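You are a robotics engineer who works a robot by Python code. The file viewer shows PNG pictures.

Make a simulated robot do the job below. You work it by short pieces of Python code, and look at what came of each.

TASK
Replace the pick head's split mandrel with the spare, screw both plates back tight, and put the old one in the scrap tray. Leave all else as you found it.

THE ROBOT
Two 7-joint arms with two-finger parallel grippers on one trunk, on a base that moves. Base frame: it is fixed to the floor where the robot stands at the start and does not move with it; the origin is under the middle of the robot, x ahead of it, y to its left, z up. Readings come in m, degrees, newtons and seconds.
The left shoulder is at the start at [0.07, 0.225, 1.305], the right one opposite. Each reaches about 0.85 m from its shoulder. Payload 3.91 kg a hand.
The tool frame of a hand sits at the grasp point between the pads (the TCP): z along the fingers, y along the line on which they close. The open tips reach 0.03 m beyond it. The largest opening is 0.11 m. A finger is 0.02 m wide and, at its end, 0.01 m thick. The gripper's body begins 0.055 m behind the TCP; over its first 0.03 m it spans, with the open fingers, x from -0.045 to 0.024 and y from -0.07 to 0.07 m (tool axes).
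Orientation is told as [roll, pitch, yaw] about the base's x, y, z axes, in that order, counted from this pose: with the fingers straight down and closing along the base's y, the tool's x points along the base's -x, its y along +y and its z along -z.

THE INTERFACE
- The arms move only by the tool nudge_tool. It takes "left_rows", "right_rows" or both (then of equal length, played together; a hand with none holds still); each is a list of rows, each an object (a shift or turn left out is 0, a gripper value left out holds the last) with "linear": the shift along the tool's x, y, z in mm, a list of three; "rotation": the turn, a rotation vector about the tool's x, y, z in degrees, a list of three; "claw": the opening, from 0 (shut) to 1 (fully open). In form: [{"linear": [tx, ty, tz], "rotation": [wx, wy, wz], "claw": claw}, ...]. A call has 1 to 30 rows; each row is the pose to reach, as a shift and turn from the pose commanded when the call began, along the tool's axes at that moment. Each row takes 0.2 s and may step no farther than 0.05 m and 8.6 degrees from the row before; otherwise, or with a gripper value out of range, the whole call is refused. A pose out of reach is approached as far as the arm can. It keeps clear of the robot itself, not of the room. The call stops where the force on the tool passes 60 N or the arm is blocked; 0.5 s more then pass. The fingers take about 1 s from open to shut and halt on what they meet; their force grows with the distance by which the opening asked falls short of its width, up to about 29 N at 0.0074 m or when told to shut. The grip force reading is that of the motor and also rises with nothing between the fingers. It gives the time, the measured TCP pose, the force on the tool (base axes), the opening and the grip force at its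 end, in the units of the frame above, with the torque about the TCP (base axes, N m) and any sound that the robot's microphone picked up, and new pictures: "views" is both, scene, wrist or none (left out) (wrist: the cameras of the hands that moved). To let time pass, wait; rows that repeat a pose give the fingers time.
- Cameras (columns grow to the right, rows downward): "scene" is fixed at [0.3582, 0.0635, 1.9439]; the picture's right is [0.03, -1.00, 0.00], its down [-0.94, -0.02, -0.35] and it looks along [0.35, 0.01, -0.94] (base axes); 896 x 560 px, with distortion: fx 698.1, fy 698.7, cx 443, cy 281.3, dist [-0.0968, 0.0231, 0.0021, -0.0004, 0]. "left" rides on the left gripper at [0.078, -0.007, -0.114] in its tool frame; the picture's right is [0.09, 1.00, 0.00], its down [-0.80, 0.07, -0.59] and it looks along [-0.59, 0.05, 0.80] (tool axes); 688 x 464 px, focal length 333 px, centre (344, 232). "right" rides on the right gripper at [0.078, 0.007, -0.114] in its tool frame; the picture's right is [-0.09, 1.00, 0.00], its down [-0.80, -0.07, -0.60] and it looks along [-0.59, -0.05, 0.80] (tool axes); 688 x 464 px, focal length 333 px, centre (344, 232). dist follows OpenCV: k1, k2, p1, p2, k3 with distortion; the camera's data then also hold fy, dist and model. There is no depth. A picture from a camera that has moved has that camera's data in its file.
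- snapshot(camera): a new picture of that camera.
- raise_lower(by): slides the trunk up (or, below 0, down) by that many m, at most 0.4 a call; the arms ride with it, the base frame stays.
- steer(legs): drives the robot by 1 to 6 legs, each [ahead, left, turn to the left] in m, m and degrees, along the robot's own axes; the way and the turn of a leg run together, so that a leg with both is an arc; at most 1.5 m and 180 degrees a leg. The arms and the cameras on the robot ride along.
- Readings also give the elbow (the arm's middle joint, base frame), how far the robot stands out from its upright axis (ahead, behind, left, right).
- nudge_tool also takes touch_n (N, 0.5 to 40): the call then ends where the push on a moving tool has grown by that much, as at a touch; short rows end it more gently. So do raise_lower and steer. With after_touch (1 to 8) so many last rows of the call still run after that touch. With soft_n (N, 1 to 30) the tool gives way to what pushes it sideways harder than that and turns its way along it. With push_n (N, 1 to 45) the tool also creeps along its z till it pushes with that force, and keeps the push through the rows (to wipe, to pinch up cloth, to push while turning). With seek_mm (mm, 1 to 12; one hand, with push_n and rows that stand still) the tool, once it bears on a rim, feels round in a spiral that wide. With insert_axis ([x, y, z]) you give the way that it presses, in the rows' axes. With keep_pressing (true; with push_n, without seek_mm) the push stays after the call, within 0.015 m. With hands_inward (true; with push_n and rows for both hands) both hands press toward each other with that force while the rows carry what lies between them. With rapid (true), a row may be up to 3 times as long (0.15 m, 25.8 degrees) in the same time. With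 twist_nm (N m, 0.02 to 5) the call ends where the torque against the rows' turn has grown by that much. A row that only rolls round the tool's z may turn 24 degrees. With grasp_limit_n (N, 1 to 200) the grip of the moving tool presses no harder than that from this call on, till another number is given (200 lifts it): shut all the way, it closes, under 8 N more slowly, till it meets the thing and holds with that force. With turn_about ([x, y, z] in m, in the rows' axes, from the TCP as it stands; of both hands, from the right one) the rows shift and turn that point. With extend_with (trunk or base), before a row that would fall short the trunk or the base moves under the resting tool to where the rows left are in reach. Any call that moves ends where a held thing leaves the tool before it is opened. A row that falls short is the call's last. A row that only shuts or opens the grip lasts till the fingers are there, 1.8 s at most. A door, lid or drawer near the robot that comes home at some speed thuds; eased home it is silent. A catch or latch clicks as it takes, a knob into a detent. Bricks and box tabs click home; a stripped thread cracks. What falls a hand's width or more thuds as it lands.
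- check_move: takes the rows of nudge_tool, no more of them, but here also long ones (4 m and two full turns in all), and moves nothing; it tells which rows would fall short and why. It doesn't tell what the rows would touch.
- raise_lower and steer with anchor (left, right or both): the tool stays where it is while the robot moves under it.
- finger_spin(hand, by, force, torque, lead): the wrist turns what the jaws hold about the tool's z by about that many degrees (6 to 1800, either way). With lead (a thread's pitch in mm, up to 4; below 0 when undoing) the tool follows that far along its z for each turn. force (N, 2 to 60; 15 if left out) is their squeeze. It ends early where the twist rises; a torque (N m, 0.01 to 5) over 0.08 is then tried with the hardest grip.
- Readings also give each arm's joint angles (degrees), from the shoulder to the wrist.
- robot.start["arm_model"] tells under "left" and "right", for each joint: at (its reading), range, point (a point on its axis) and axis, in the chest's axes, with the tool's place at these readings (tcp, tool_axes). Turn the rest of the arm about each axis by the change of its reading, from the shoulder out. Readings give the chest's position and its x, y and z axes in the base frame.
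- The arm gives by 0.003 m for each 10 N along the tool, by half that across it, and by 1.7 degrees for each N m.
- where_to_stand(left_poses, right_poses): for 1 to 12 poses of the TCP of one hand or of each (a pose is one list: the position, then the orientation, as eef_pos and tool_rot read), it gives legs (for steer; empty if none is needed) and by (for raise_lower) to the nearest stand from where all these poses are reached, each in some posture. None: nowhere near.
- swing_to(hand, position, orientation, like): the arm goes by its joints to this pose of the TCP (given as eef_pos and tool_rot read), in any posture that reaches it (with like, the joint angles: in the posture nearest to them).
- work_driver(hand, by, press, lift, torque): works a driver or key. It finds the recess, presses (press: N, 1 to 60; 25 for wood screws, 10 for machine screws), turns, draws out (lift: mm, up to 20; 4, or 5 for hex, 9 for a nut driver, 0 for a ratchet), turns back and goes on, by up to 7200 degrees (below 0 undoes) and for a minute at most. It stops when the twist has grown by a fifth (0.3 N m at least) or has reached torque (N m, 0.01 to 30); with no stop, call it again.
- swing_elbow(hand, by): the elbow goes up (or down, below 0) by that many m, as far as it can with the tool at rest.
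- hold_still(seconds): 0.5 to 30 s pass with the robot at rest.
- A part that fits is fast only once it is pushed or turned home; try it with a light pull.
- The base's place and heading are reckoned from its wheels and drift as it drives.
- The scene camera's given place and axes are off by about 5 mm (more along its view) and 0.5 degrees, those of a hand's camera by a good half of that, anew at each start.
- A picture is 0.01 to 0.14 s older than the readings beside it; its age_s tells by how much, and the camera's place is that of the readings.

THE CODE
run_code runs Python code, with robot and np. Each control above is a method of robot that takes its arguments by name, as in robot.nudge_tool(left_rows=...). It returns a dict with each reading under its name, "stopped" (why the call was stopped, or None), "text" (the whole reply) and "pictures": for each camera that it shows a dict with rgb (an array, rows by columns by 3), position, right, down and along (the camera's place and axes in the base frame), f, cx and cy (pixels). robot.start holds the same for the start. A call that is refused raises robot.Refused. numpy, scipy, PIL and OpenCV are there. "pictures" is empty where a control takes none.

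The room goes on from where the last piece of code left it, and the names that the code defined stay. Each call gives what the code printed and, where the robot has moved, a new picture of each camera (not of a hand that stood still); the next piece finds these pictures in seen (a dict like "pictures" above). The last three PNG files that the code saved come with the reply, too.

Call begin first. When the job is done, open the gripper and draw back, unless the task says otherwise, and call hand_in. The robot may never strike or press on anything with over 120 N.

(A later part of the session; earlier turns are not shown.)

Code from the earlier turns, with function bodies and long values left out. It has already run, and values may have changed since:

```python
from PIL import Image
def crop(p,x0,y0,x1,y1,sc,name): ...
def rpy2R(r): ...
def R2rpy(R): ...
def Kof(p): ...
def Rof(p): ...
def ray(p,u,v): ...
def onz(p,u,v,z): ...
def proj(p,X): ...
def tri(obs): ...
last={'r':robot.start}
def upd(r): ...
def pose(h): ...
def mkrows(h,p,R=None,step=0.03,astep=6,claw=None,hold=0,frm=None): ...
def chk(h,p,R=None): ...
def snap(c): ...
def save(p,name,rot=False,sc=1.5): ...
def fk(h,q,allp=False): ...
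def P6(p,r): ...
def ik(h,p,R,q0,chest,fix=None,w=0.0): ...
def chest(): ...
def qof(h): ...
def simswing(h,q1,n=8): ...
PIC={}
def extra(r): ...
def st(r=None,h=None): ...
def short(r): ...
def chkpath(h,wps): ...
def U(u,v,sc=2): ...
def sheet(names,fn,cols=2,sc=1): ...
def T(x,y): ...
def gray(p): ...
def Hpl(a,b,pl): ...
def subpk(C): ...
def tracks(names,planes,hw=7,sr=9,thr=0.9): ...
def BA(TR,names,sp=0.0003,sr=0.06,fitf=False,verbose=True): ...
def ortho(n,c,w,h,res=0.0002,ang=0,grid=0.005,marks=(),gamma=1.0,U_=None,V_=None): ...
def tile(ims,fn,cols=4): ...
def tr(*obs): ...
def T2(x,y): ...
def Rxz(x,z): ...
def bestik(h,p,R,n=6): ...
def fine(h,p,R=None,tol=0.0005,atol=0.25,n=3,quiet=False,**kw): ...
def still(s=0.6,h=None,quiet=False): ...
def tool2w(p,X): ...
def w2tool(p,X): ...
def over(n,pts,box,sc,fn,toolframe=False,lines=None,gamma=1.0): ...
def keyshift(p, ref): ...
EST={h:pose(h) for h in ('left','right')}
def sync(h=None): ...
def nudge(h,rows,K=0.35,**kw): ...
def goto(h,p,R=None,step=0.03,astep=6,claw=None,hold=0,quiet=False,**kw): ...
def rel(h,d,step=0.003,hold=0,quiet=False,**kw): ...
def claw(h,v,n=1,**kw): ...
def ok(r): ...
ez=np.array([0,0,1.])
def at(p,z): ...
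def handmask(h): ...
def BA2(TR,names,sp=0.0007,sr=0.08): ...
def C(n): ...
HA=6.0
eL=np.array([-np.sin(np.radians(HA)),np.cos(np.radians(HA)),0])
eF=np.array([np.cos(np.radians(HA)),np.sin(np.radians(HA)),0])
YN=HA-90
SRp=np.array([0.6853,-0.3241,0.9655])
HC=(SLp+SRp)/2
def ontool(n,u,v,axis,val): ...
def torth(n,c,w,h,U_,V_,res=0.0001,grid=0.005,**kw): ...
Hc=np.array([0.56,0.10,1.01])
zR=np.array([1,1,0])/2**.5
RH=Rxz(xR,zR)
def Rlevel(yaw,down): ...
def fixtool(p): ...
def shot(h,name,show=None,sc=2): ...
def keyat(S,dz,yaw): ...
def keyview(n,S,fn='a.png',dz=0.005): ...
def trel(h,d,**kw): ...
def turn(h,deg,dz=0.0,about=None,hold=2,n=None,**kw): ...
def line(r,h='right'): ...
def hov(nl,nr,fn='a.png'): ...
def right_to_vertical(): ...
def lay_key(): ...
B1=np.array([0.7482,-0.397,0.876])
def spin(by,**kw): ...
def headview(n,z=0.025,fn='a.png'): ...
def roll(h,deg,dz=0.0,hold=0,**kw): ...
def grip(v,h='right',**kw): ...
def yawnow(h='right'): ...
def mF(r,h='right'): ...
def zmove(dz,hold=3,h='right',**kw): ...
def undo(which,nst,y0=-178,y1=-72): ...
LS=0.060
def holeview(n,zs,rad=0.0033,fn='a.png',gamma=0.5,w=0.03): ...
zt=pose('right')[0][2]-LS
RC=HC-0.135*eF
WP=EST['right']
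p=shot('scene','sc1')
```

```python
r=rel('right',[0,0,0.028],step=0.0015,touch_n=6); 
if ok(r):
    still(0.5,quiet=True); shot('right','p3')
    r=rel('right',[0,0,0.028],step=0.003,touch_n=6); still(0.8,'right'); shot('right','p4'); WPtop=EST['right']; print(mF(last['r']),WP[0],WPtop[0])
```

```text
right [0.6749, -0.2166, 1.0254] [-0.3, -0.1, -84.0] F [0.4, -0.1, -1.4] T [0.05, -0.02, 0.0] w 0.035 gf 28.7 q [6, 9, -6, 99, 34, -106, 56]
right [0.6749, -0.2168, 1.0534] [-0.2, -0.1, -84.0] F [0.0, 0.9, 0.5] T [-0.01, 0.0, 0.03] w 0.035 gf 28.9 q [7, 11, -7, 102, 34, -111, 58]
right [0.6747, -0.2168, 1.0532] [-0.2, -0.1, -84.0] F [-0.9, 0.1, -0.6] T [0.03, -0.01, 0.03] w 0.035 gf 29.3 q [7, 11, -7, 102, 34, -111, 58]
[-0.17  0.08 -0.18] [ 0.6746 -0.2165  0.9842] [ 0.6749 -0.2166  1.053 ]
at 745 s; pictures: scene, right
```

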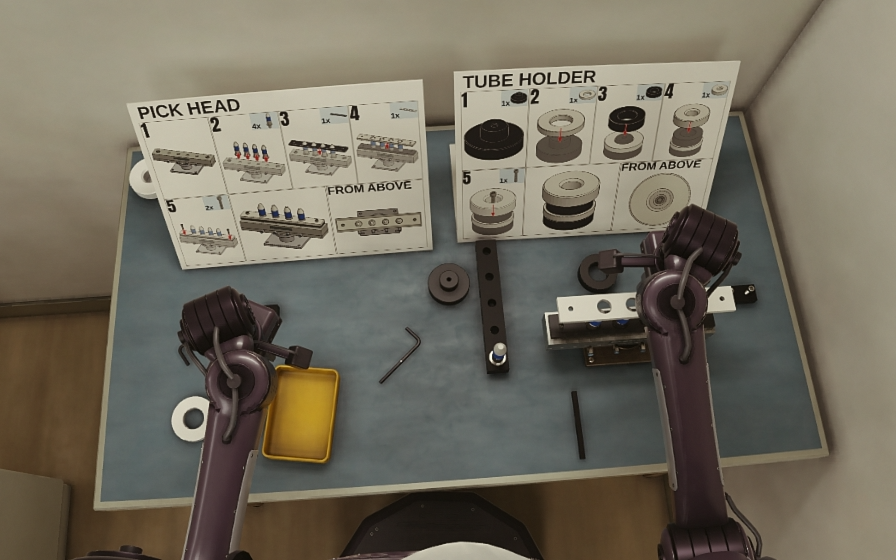

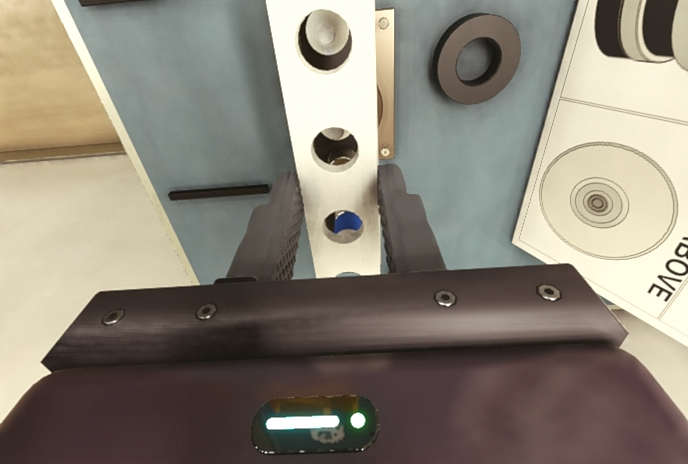

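```python
WR=RC-0.028*eF; BR=RC+0.029*eF
print(chkpath('right',[(at(RC+0.04*eF,1.05),WP[1]),(at(WR,0.98),WP[1]),(at(WR,0.895),WP[1])]))
r=goto('right',at(RC+0.05*eF,1.05),WP[1],step=0.012)
if ok(r): r=goto('right',at(WR,0.98),WP[1],step=0.012)
if ok(r): r=goto('right',at(WR,0.91),WP[1],step=0.01)
if ok(r):
    r=rel('right',[0,0,-0.018],step=0.0007,touch_n=3); still(0.6,'right'); shot('right','p5')
```

```text
every row is in reach
right [0.5902, -0.2274, 1.0514] [-0.2, -0.1, -84.1] F [0.5, -0.1, 0.0] T [-0.01, -0.02, 0.01] w 0.035 gf 28.9 q [-9, 13, -4, 118, 36, -111, 57]
right [0.5133, -0.2336, 0.9774] [0.2, -0.1, -84.1] F [-0.6, -0.2, -0.4] T [0.01, 0.03, 0.02] w 0.035 gf 28.9 q [-26, 3, 1, 120, 39, -95, 45]
right [0.5126, -0.2325, 0.9092] [0.2, -0.1, -84.0] F [-0.8, 0.3, -0.4] T [0.01, -0.01, 0.03] w 0.035 gf 29.2 q [-23, -8, 8, 108, 36, -82, 38]
right [0.5115, -0.2324, 0.9023] [0.2, -0.1, -84.0] F [0.6, 0.4, -0.3] T [0.01, 0.01, -0.02] w 0.035 gf 29.2 q [-23, -10, 9, 106, 35, -80, 38]
  >> stopped in row 16 (right hand): the force on the tool changed by as much as was asked; the commanded pose now lies on the row's line, as far along as the tool got
right [0.5114, -0.2322, 0.9024] [0.2, -0.1, -84.0] F [0.0, -0.1, -1.2] T [0.02, -0.02, 0.02] w 0.035 gf 29.1 q [-23, -10, 9, 106, 35, -80, 38]
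at 756 s; pictures: scene, right
```

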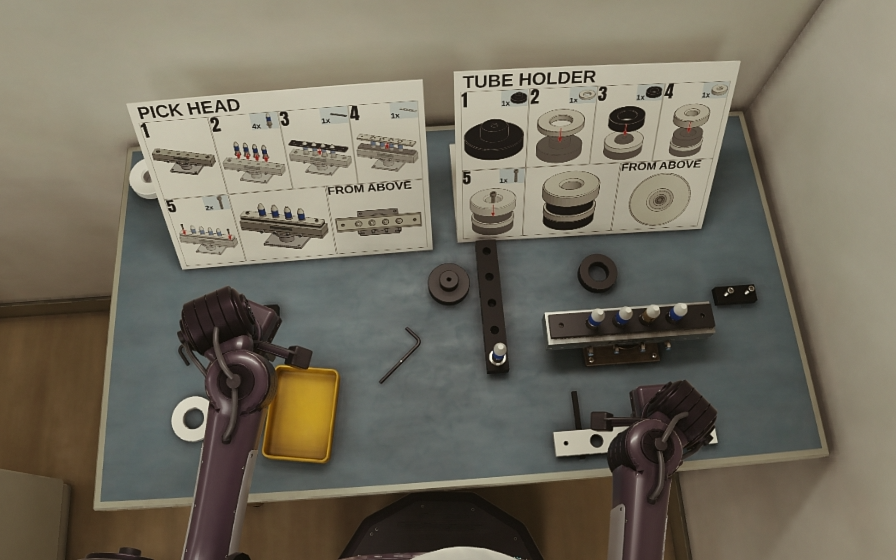

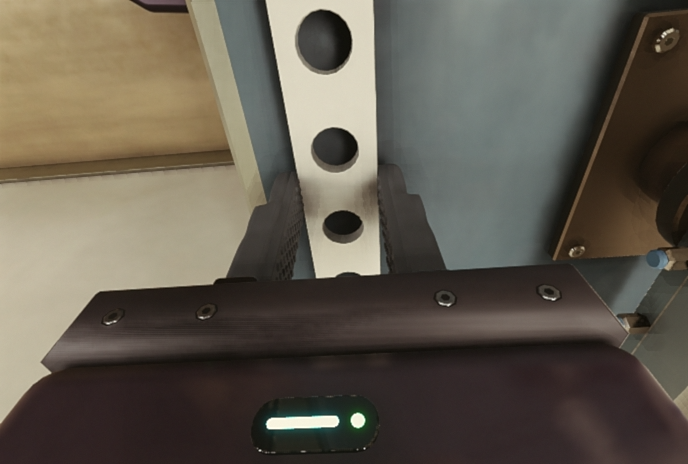

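```python
r=zmove(-0.0007); st(r,'right'); WPUT=EST['right']
claw('right',0.43); shot('right','p6')
rel('right',[0,0,0.04],step=0.01)
goto('right',at(RC,1.03),WP[1]); goto('right',at(RC+0.06*eF,1.055),WP[1]); goto('right',at(WP[0],1.055),WP[1])
goto('right',at(WP[0],0.995),WP[1],step=0.01,hold=1,touch_n=5)
still(0.5,quiet=True); shot('right','p7')
torth('p7',[0.02,0,EST['right'][0][2]-0.9525],0.08,0.12,[0,1,0],[1,0,0],res=0.00012,gamma=0.6).save('a.png')
```

```text
right [0.5114, -0.2325, 0.902] [0.1, 0.0, -84.0] F [1.9, 0.2, 0.2] T [0.12, 0.0, -0.01] w 0.035 gf 28.5 q [-22, -10, 9, 106, 35, -80, 38]
right [0.5119, -0.2333, 0.8992] [0.1, 0.0, -84.1] F [-0.5, -0.8, -0.2] T [0.04, -0.01, 0.04] w 0.0469 gf 0.1 q [-22, -10, 9, 106, 35, -80, 38]
right [0.512, -0.2339, 0.9385] [0.2, -0.1, -84.1] F [0.7, 0.8, -0.7] T [0.01, -0.02, 0.0] w 0.0469 gf 0.1 q [-24, -4, 4, 113, 38, -88, 41]
right [0.5406, -0.2308, 1.0294] [-0.4, 0.0, -84.1] F [0.1, -0.4, 0.2] T [0.02, -0.02, -0.01] w 0.0469 gf 0.1 q [-20, 12, -3, 123, 39, -106, 53]
right [0.6, -0.2261, 1.0533] [-0.1, -0.1, -83.9] F [-0.2, 0.1, -0.7] T [-0.03, 0.02, 0.03] w 0.0469 gf 0.2 q [-7, 14, -5, 117, 36, -112, 57]
right [0.6747, -0.2157, 1.0532] [-0.1, -0.1, -84.0] F [-0.6, 0.0, -0.1] T [0.0, -0.03, -0.01] w 0.0469 gf 0.0 q [7, 11, -7, 102, 34, -111, 58]
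right [0.6764, -0.2169, 0.9947] [0.0, -0.1, -84.0] F [-0.2, 0.0, -0.1] T [-0.01, -0.02, 0.04] w 0.0469 gf 0.1 q [5, 6, -4, 95, 34, -101, 54]
at 767 s; pictures: scene, right, a.png
```

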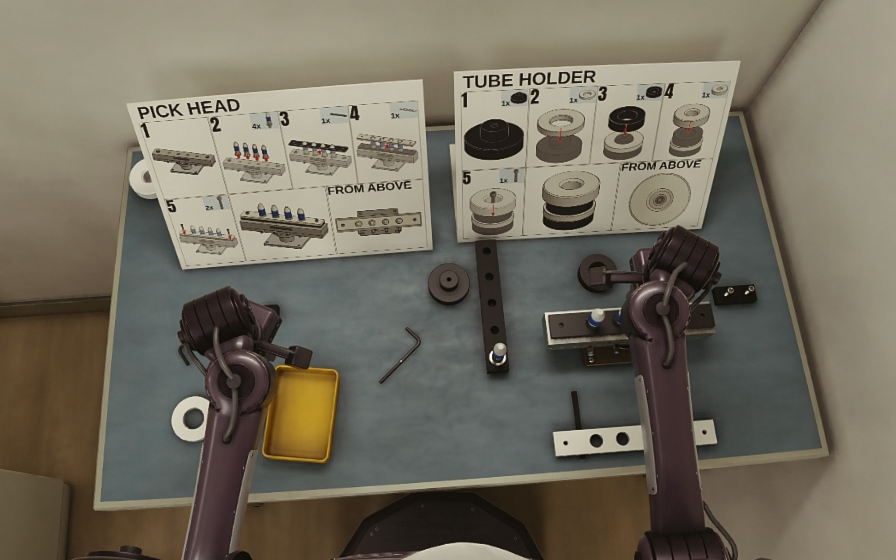

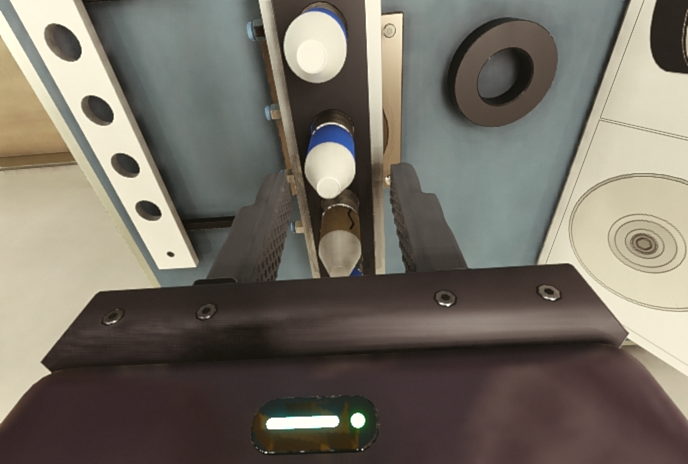

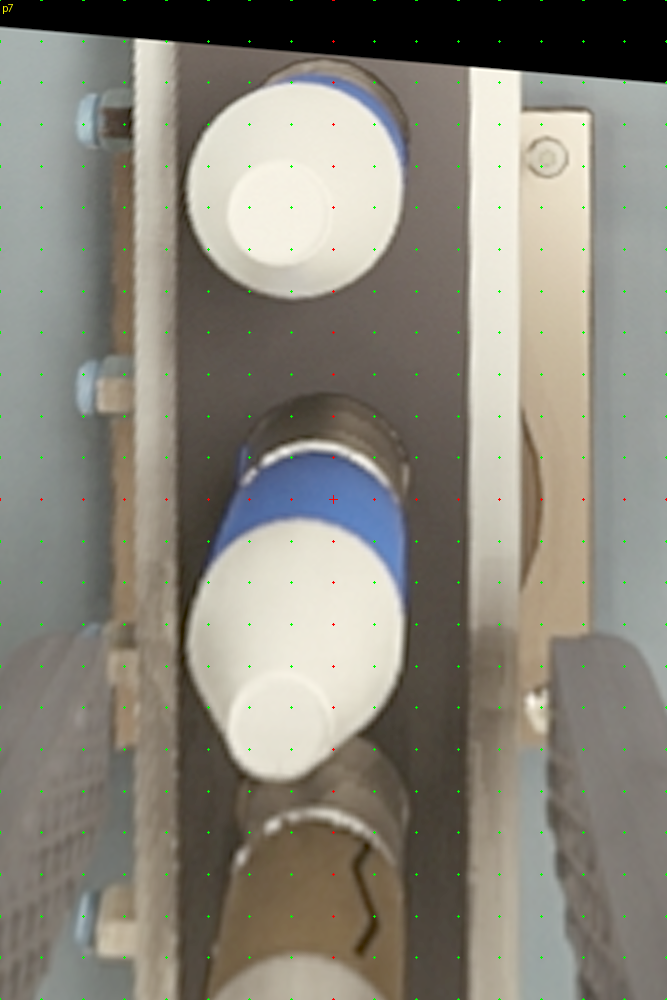

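```python
trel('right',[0.0016,-0.0012,0],quiet=True); claw('right',0.39)
r=goto('right',at(EST['right'][0],0.984),step=0.004,touch_n=4)
r=rel('right',[0,0,-0.0105],step=0.0005,touch_n=3)
if r['stopped']: r=zmove(0.001,hold=1)
r=claw('right',0.0,2); still(0.8,'right')
BP=EST['right']; shot('right','p8')
r=rel('right',[0,0,0.012],step=0.001,touch_n=8); still(0.8,'right'); print(mF(last['r']))
shot('right','p9'); p=shot('scene','sc1'); crop(p,520,270,760,390,5,'a.png')
```

```text
right [0.6746, -0.2159, 0.9948] [-0.2, -0.1, -83.9] F [-0.5, -0.5, 0.3] T [-0.01, -0.02, 0.01] w 0.043 gf 0.1 q [5, 6, -5, 95, 34, -101, 55]
right [0.6745, -0.2159, 0.9847] [-0.2, -0.1, -83.9] F [-0.2, 0.3, 0.6] T [-0.02, 0.0, 0.03] w 0.043 gf 0.1 q [5, 5, -4, 93, 34, -99, 54]
right [0.6742, -0.2148, 0.9743] [-0.2, -0.1, -83.9] F [-0.2, -0.5, 0.5] T [0.02, 0.03, 0.03] w 0.043 gf 0.1 q [4, 4, -3, 92, 34, -98, 54]
right [0.674, -0.2153, 0.973] [-0.4, -0.2, -84.1] F [-0.2, 0.0, 0.2] T [-0.03, 0.0, 0.01] w 0.0356 gf 28.9 q [4, 4, -3, 92, 34, -98, 54]
right [0.6741, -0.2153, 0.973] [-0.4, -0.2, -84.1] F [-0.1, -0.1, -0.2] T [-0.01, 0.03, -0.01] w 0.0356 gf 29.1 q [4, 4, -3, 92, 34, -98, 54]
right [0.6739, -0.2147, 0.985] [-0.4, -0.2, -84.1] F [-0.3, 0.0, -1.1] T [-0.02, 0.02, -0.02] w 0.0356 gf 29.0 q [5, 5, -4, 94, 34, -100, 54]
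right [0.6741, -0.215, 0.9848] [-0.4, -0.2, -84.1] F [0.2, 0.2, -1.8] T [-0.01, 0.0, -0.01] w 0.0356 gf 28.5 q [5, 5, -4, 94, 34, -100, 54]
[ 0.26  0.   -1.61]
at 779 s; pictures: scene, right, a.png
```

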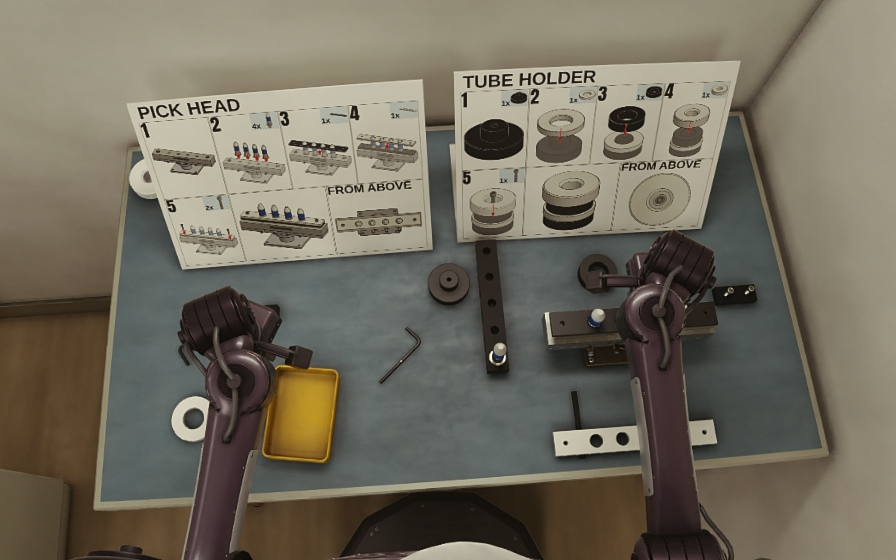

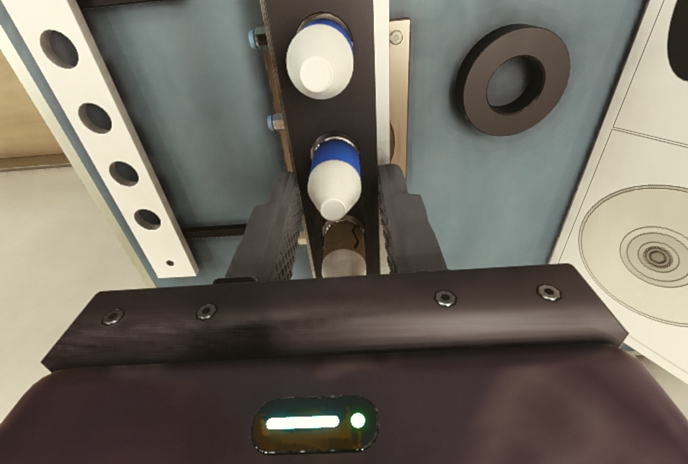

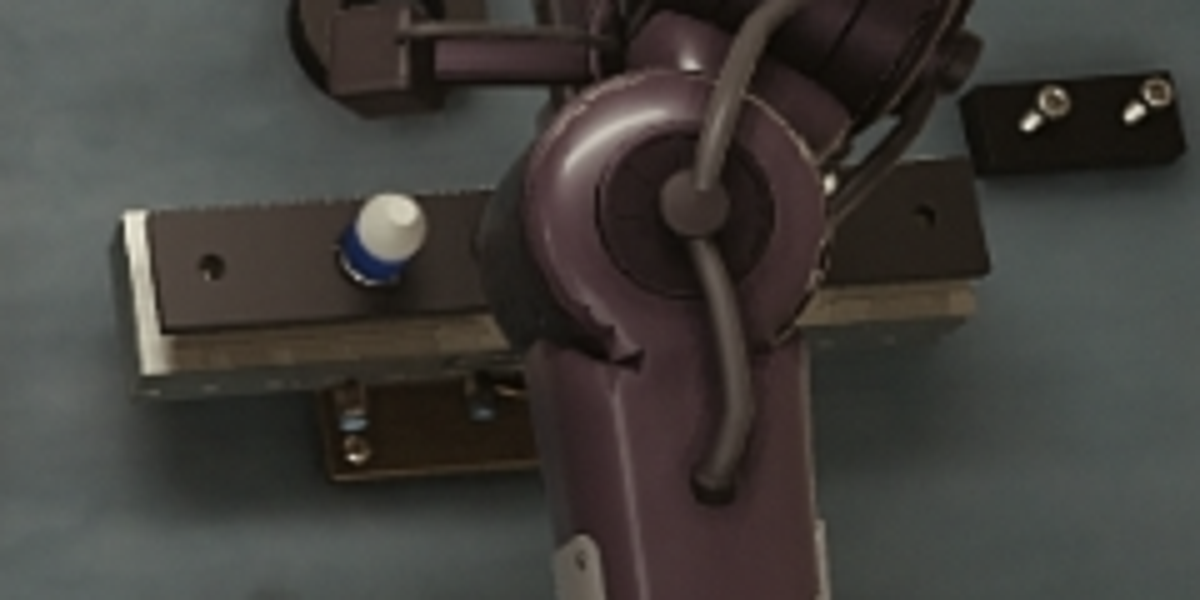

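```python
tile([Image.fromarray(PIC[n]['rgb']).crop((260,0,410,290)).resize((450,870),Image.BICUBIC) for n in ('p1','p8','p9')],'a.png')
```

```text
at 779 s; pictures: a.png
```

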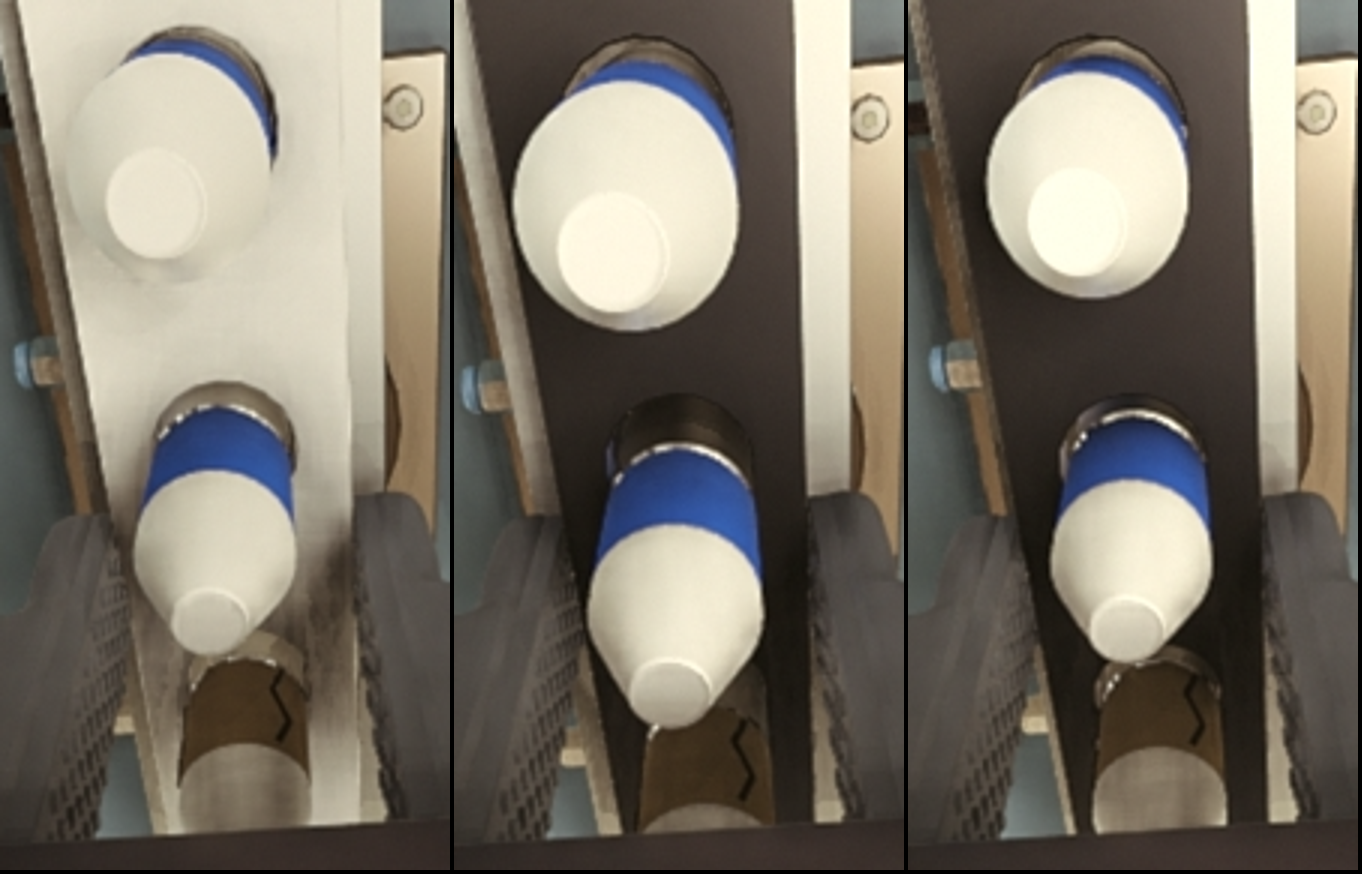

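```python
r=rel('right',[0,0,0.033],step=0.0015,touch_n=5)
if ok(r):
    still(0.8,quiet=True); print(mF(last['r'])); shot('right','p10')
    r=rel('right',[0,0,0.029],step=0.003,touch_n=5); still(0.8,'right'); shot('right','p11'); BPtop=EST['right']; print(mF(last['r']),BP[0],BPtop[0])
    p=shot('scene','sc1'); crop(p,520,270,760,390,5,'a.png')
```

```text
right [0.6735, -0.2161, 1.0189] [-0.3, -0.2, -84.1] F [-0.4, -0.6, -1.9] T [0.02, -0.02, 0.03] w 0.0356 gf 28.9 q [5, 8, -6, 98, 34, -106, 56]
[ 0.38  0.07 -1.52]
right [0.6733, -0.2156, 1.0483] [-0.3, -0.2, -84.1] F [0.2, -0.1, -1.2] T [0.01, 0.01, 0.01] w 0.0356 gf 28.9 q [6, 11, -7, 102, 34, -110, 58]
right [0.6733, -0.2155, 1.0481] [-0.3, -0.1, -84.0] F [0.6, 0.0, -1.8] T [0.0, -0.06, -0.01] w 0.0356 gf 29.0 q [6, 11, -7, 102, 34, -110, 58]
[ 0.04 -0.55 -1.72] [ 0.6742 -0.2153  0.9739] [ 0.6737 -0.2155  1.0479]
at 789 s; pictures: scene, right, a.png
```

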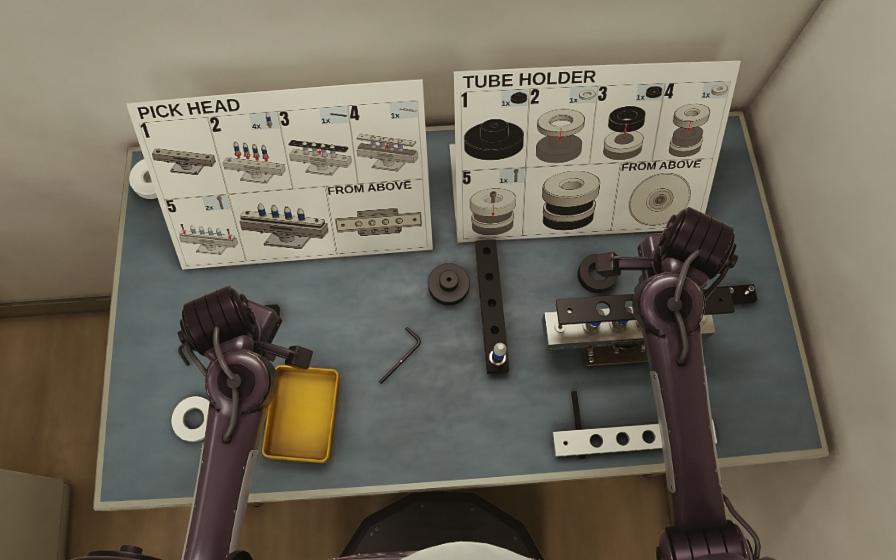

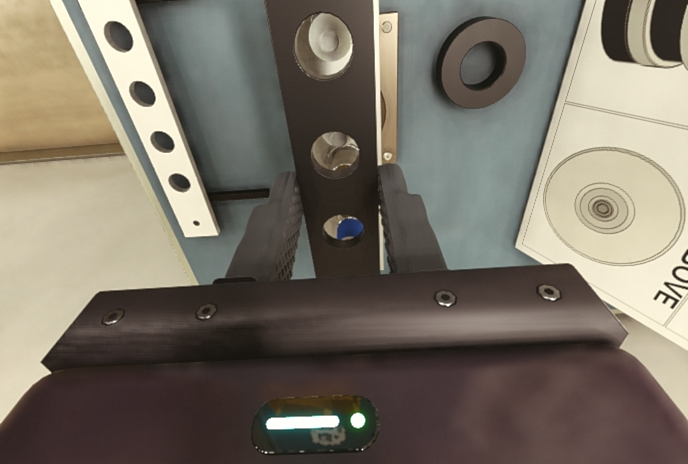

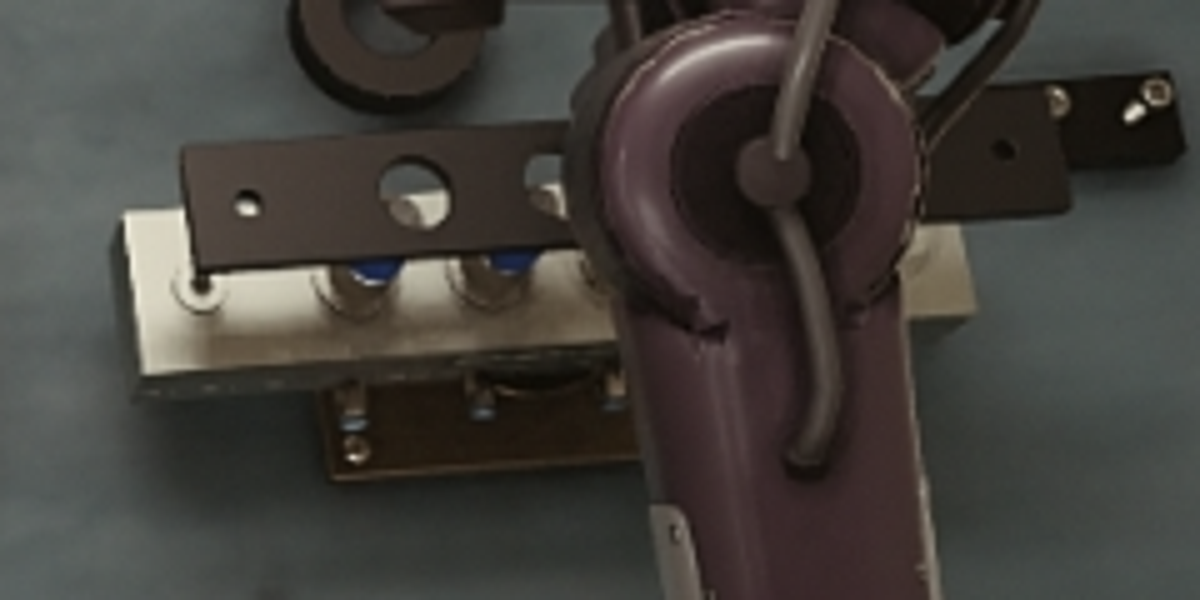

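```python
RB=BP[1]
r=goto('right',at(BR,1.045),RB,step=0.012)
if ok(r): r=goto('right',at(BR,0.96),RB,step=0.012)
if ok(r): r=goto('right',at(BR,0.908),RB,step=0.005,touch_n=5)
if ok(r):
    r=rel('right',[0,0,-0.018],step=0.0007,touch_n=3); still(0.6,'right'); shot('right','p12')
    if r['stopped'] and pose('right')[0][2]<0.902:
        r=zmove(-0.0007); st(r,'right'); BPUT=EST['right']
        claw('right',0.41); shot('right','p13')
        rel('right',[0,0,0.04],step=0.008); goto('right',at(BR,1.05),RB); still(0.5,quiet=True); shot('right','p14')
```

```text
right [0.567, -0.2274, 1.0449] [-0.3, -0.1, -84.1] F [-0.2, -0.3, -1.2] T [-0.03, -0.02, 0.02] w 0.0356 gf 29.4 q [-14, 13, -4, 121, 37, -110, 56]
right [0.5691, -0.2273, 0.9583] [0.0, -0.2, -84.1] F [-0.4, 0.3, -1.8] T [-0.04, -0.03, -0.02] w 0.0356 gf 29.4 q [-15, 3, 0, 109, 37, -94, 48]
right [0.5695, -0.2272, 0.9086] [0.0, -0.2, -84.1] F [-0.1, -0.7, -1.0] T [0.01, -0.01, 0.02] w 0.0356 gf 29.4 q [-14, -4, 5, 100, 35, -85, 44]
right [0.5695, -0.2289, 0.8979] [0.0, -0.1, -84.0] F [-0.8, 0.1, -1.9] T [0.04, 0.01, -0.02] w 0.0356 gf 28.9 q [-13, -6, 6, 98, 34, -83, 43]
  >> stopped in row 19 (right hand): the force on the tool changed by as much as was asked; the commanded pose now lies on the row's line, as far along as the tool got
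right [0.5695, -0.2289, 0.8979] [0.0, -0.1, -84.0] F [0.7, 0.4, -1.9] T [0.05, 0.01, -0.01] w 0.0356 gf 28.6 q [-13, -6, 6, 98, 34, -83, 43]
right [0.5695, -0.2289, 0.8979] [0.1, -0.1, -84.0] F [0.2, -0.4, -2.3] T [0.01, 0.0, 0.01] w 0.0356 gf 29.4 q [-13, -6, 6, 98, 34, -83, 43]
right [0.5691, -0.228, 0.8971] [0.0, -0.2, -84.0] F [0.0, 0.4, 0.7] T [0.0, -0.01, 0.0] w 0.0449 gf 0.1 q [-13, -6, 6, 98, 34, -83, 43]
right [0.5672, -0.2271, 0.9378] [0.0, -0.1, -84.1] F [0.7, -0.1, -0.2] T [-0.02, -0.02, -0.02] w 0.0449 gf 0.2 q [-15, 0, 2, 105, 37, -90, 46]
right [0.5702, -0.2271, 1.0501] [0.0, -0.2, -84.1] F [0.7, -1.5, -0.3] T [0.0, 0.04, 0.01] w 0.0449 gf 0.1 q [-14, 14, -4, 121, 38, -110, 56]
at 806 s; pictures: scene, right
```

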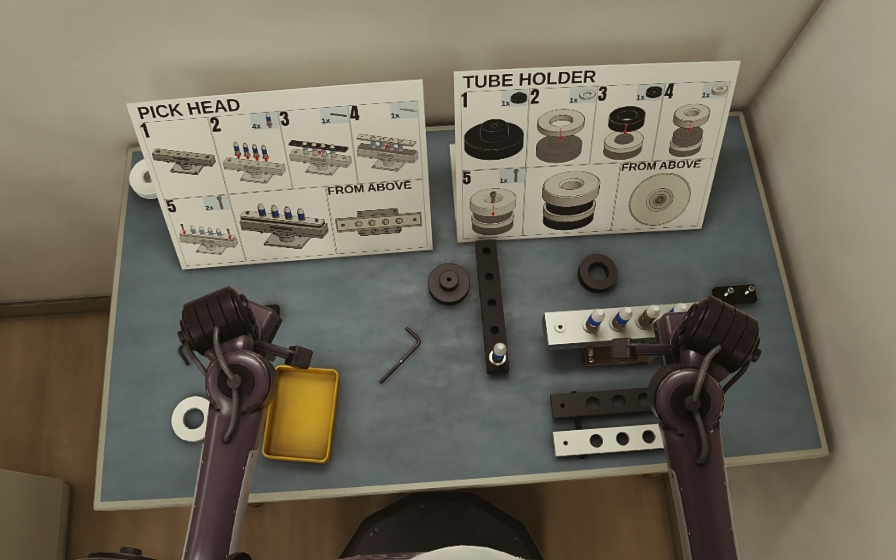

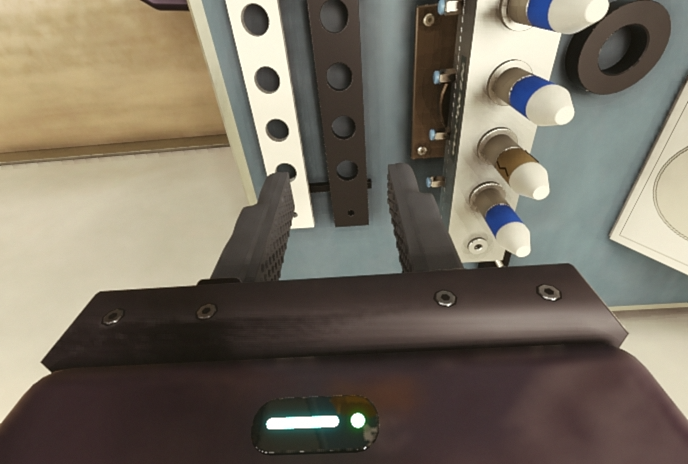

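```python
M3=HC-0.0203*eL
sp=tr(('f4',*T(299,652)),('f5',*T(995,701)),('c4',*T(307,668)),('c3',*T(1163,322)));print('spare top',sp)
SP=sp[0]
a=ortho('p14',at(HC,0.965),0.2,0.11,0.00015,U_=-eL,V_=ez,grid=0.005)
a.save('a.png')
tile([ortho('f4',at(SP,0.91),0.05,0.11,0.00015,U_=eF,V_=ez,grid=0.005),ortho('c4',at(SP,0.91),0.05,0.11,0.00015,U_=eF,V_=ez,grid=0.005),ortho('m0',at(SP,0.91),0.05,0.11,0.00015,U_=eL,V_=ez,grid=0.005),ortho('L0',at(SP,0.91),0.05,0.11,0.00015,U_=-eL,V_=ez,grid=0.005) if 'L0' in PIC else ortho('s10',at(SP,0.91),0.05,0.11,0.00015,U_=eL,V_=ez,grid=0.005)],'b.png')
tile([ortho(n,at(SP+0.04*eF,0.885),0.06,0.14,0.0002,ang=HA,grid=0.01,gamma=0.6) for n in ('f4','f5','c4','m0')],'c.png')
```

```text
spare top (array([ 0.628 , -0.018 ,  0.9455]), [0.63, 0.28, 0.48, 1.03])
at 806 s; pictures: a.png, b.png, c.png
```

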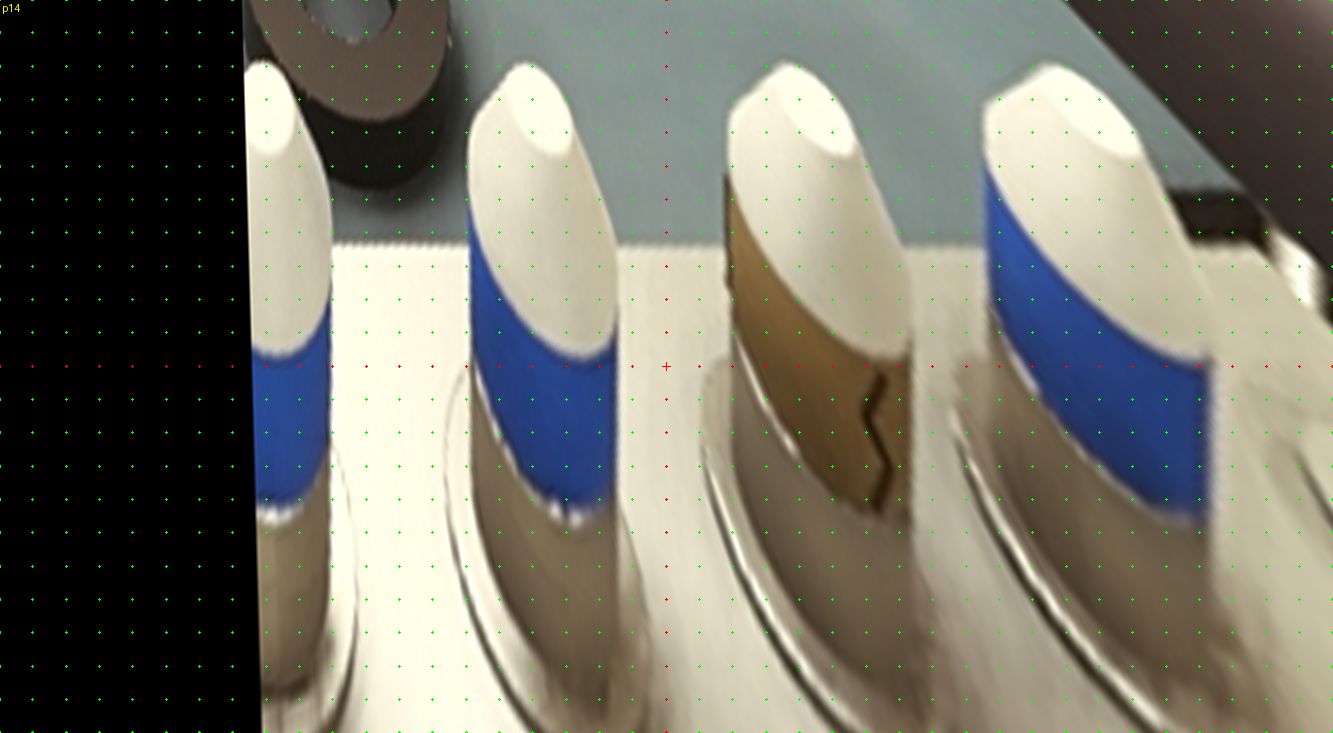

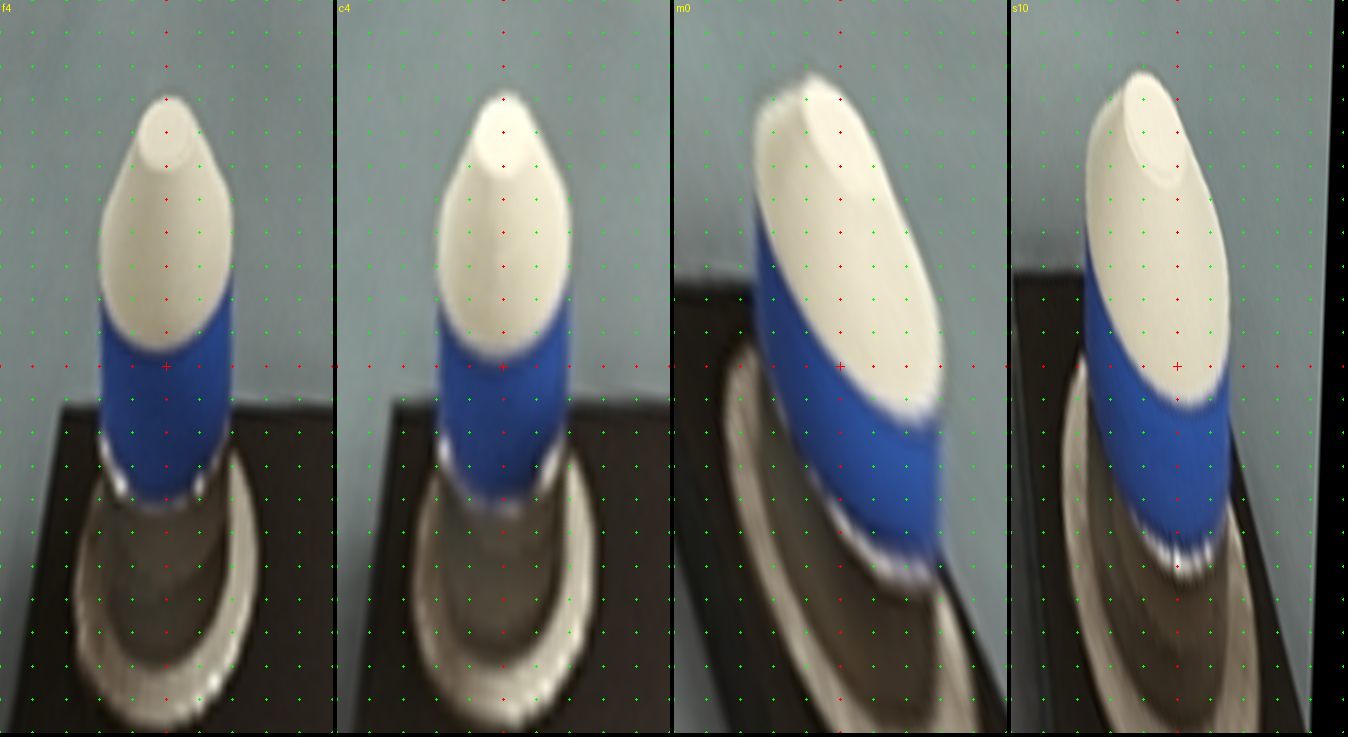

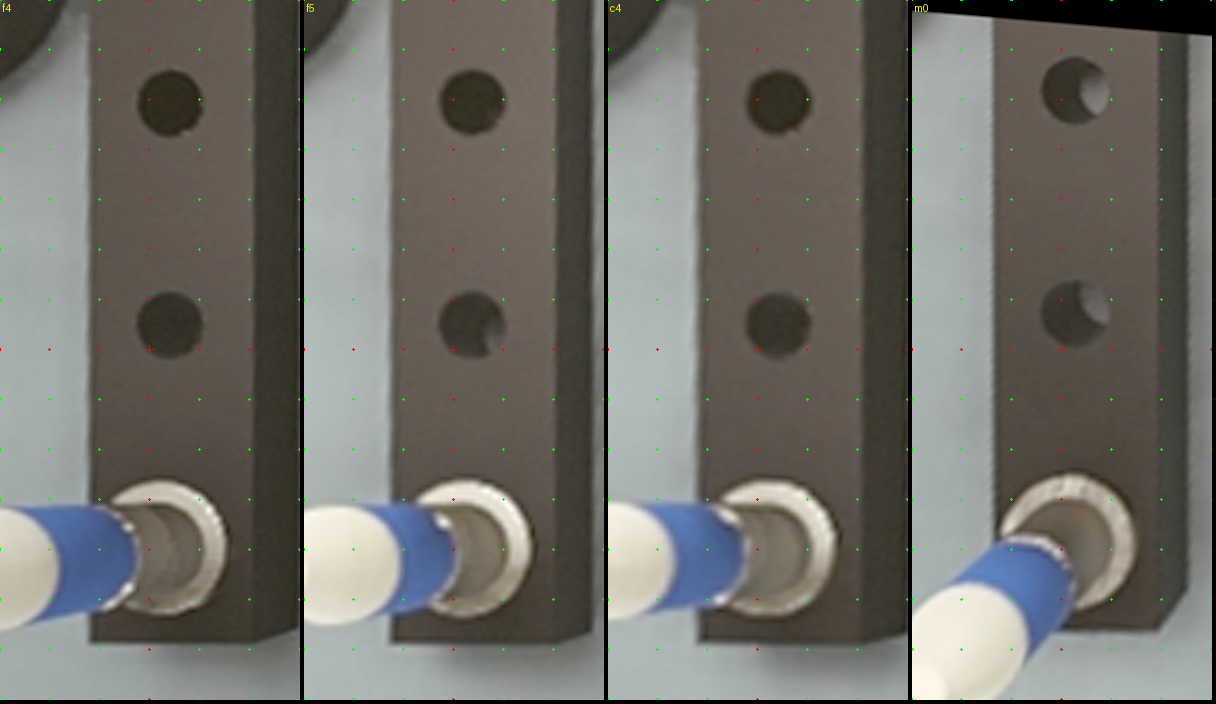

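```python
RV=rpy2R([0,0,YN])
goto('right',at(M3,1.055),RV,claw=0.3)
goto('right',at(M3,1.004),RV,step=0.008,touch_n=4,hold=1)
still(0.5,quiet=True); shot('right','q0')
torth('q0',[0,0,EST['right'][0][2]-1.0063],0.05,0.05,[0,1,0],[1,0,0],res=0.00008,marks=[(0,0,0.004)]).save('a.png')
```

```text
right [0.6768, -0.2378, 1.0544] [0.0, -0.1, -83.5] F [-0.4, -0.2, 0.5] T [0.02, -0.05, 0.0] w 0.0328 gf 0.0 q [7, 11, -4, 101, 34, -111, 55]
right [0.6775, -0.2357, 1.0034] [-0.2, -0.1, -84.0] F [0.4, 0.2, 0.7] T [0.0, 0.0, -0.01] w 0.0328 gf 0.0 q [6, 7, -2, 95, 34, -102, 52]
at 810 s; pictures: scene, right, a.png
```

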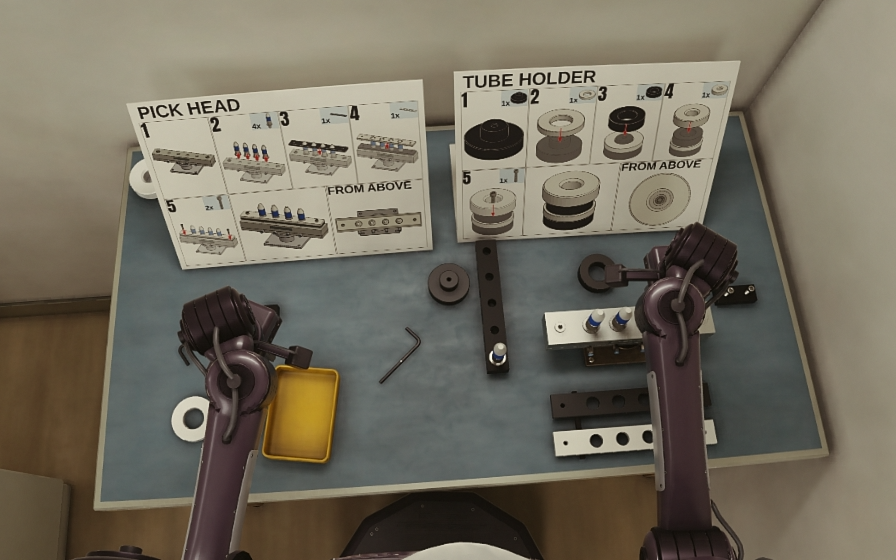

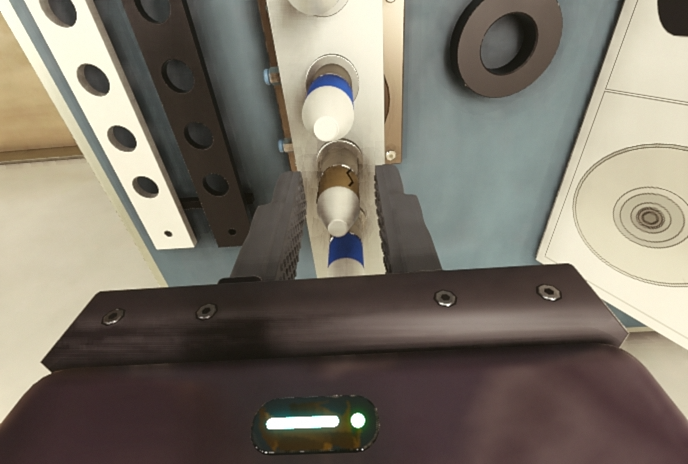

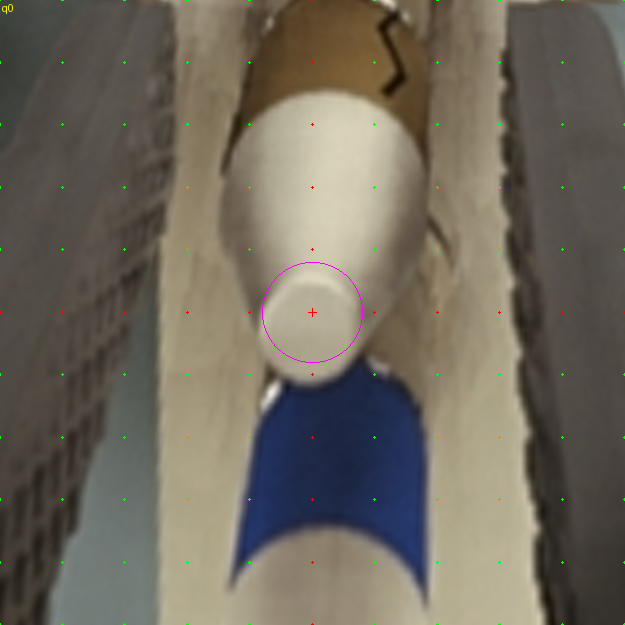

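```python
trel('right',[-0.0013,-0.0001,0],quiet=True)
r=claw('right',0.0,2); still(0.8,'right'); MP=EST['right']; shot('right','q1'); print(MP[0],PIC['q1']['tcp'])
r=rel('right',[0,0,0.012],step=0.0008,touch_n=8); still(0.8,'right'); print(mF(last['r'])); shot('right','q2')
```

```text
right [0.6768, -0.2358, 1.0033] [-0.2, -0.1, -84.0] F [0.3, -0.8, -0.6] T [-0.02, -0.03, -0.01] w 0.0182 gf 28.5 q [6, 7, -2, 95, 34, -103, 52]
right [0.6768, -0.2358, 1.0033] [-0.2, -0.1, -84.0] F [0.3, -0.3, 0.2] T [-0.02, 0.02, 0.0] w 0.0182 gf 28.9 q [6, 7, -2, 95, 34, -103, 52]
[ 0.6766 -0.2369  1.0035] [ 0.6759 -0.2374  1.003 ]
right [0.6775, -0.2362, 1.0155] [-0.2, 0.0, -84.0] F [-0.2, -0.7, -0.2] T [-0.02, 0.0, -0.05] w 0.0182 gf 29.1 q [6, 8, -2, 96, 34, -105, 53]
right [0.6776, -0.2362, 1.0155] [-0.2, 0.0, -84.0] F [-0.5, -0.5, 0.0] T [0.0, 0.0, -0.01] w 0.0182 gf 28.5 q [6, 8, -2, 96, 34, -105, 53]
[-0.24  0.43 -1.14]
at 817 s; pictures: scene, right
```

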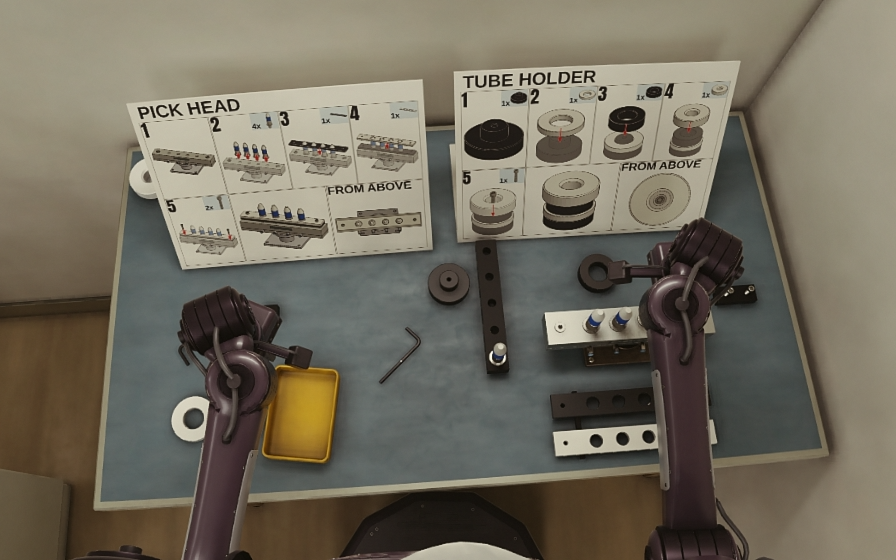

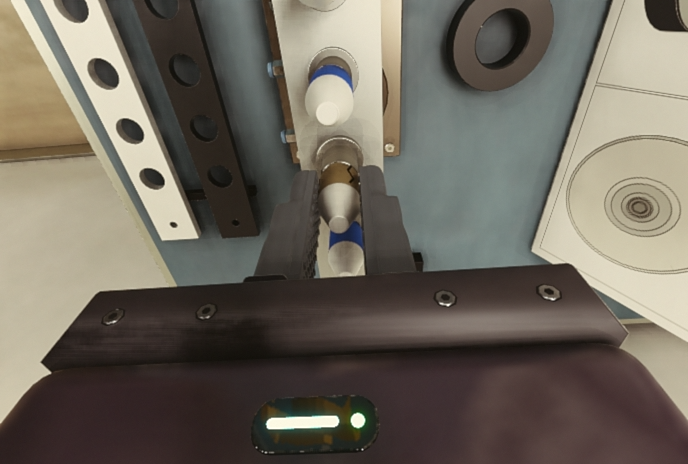

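```python
r=rel('right',[0,0,0.038],step=0.002,touch_n=6)
if ok(r):
    still(0.5,quiet=True); shot('right','q3')
    r=goto('right',at(M3-0.045*eF,1.053),RV,step=0.008,touch_n=5); still(0.5,quiet=True); shot('right','q4')
    ortho('q4',at(M3,0.942),0.06,0.06,0.0001,ang=HA,grid=0.005,marks=[(0,0,0.0065)]).save('a.png')
if ok(r):
    for p,R in [([0.57,-0.17,1.055],rpy2R([0,0,-95])),([0.55,-0.14,1.06],Rlevel(0,60)),([0.55,-0.10,1.07],Rlevel(10,30)),([0.53,-0.03,1.05],Rlevel(30,10)),(Hc-0.05*zR,RH),(Hc+0.015*zR,RH)]:
        r=goto('right',p,R,step=0.02,astep=5,quiet=True)
        if not ok(r): break
    st(r,'right')
```

```text
right [0.6767, -0.2359, 1.0527] [-0.3, 0.0, -84.0] F [0.8, 0.9, -0.2] T [0.02, 0.01, 0.0] w 0.0182 gf 29.1 q [7, 11, -4, 101, 34, -111, 55]
right [0.6287, -0.2411, 1.0541] [0.3, -0.1, -84.1] F [0.3, 0.3, -1.5] T [0.03, -0.03, 0.03] w 0.0182 gf 29.0 q [-2, 12, -2, 111, 35, -112, 54]
right [0.5705, 0.1106, 1.01] [90.0, 0.1, -44.8] F [1.2, 0.2, 0.0] T [-0.04, 0.02, -0.03] w 0.0182 gf 29.0 q [-23, 12, -32, 94, -12, 21, 82]
at 836 s; pictures: scene, right, a.png
```

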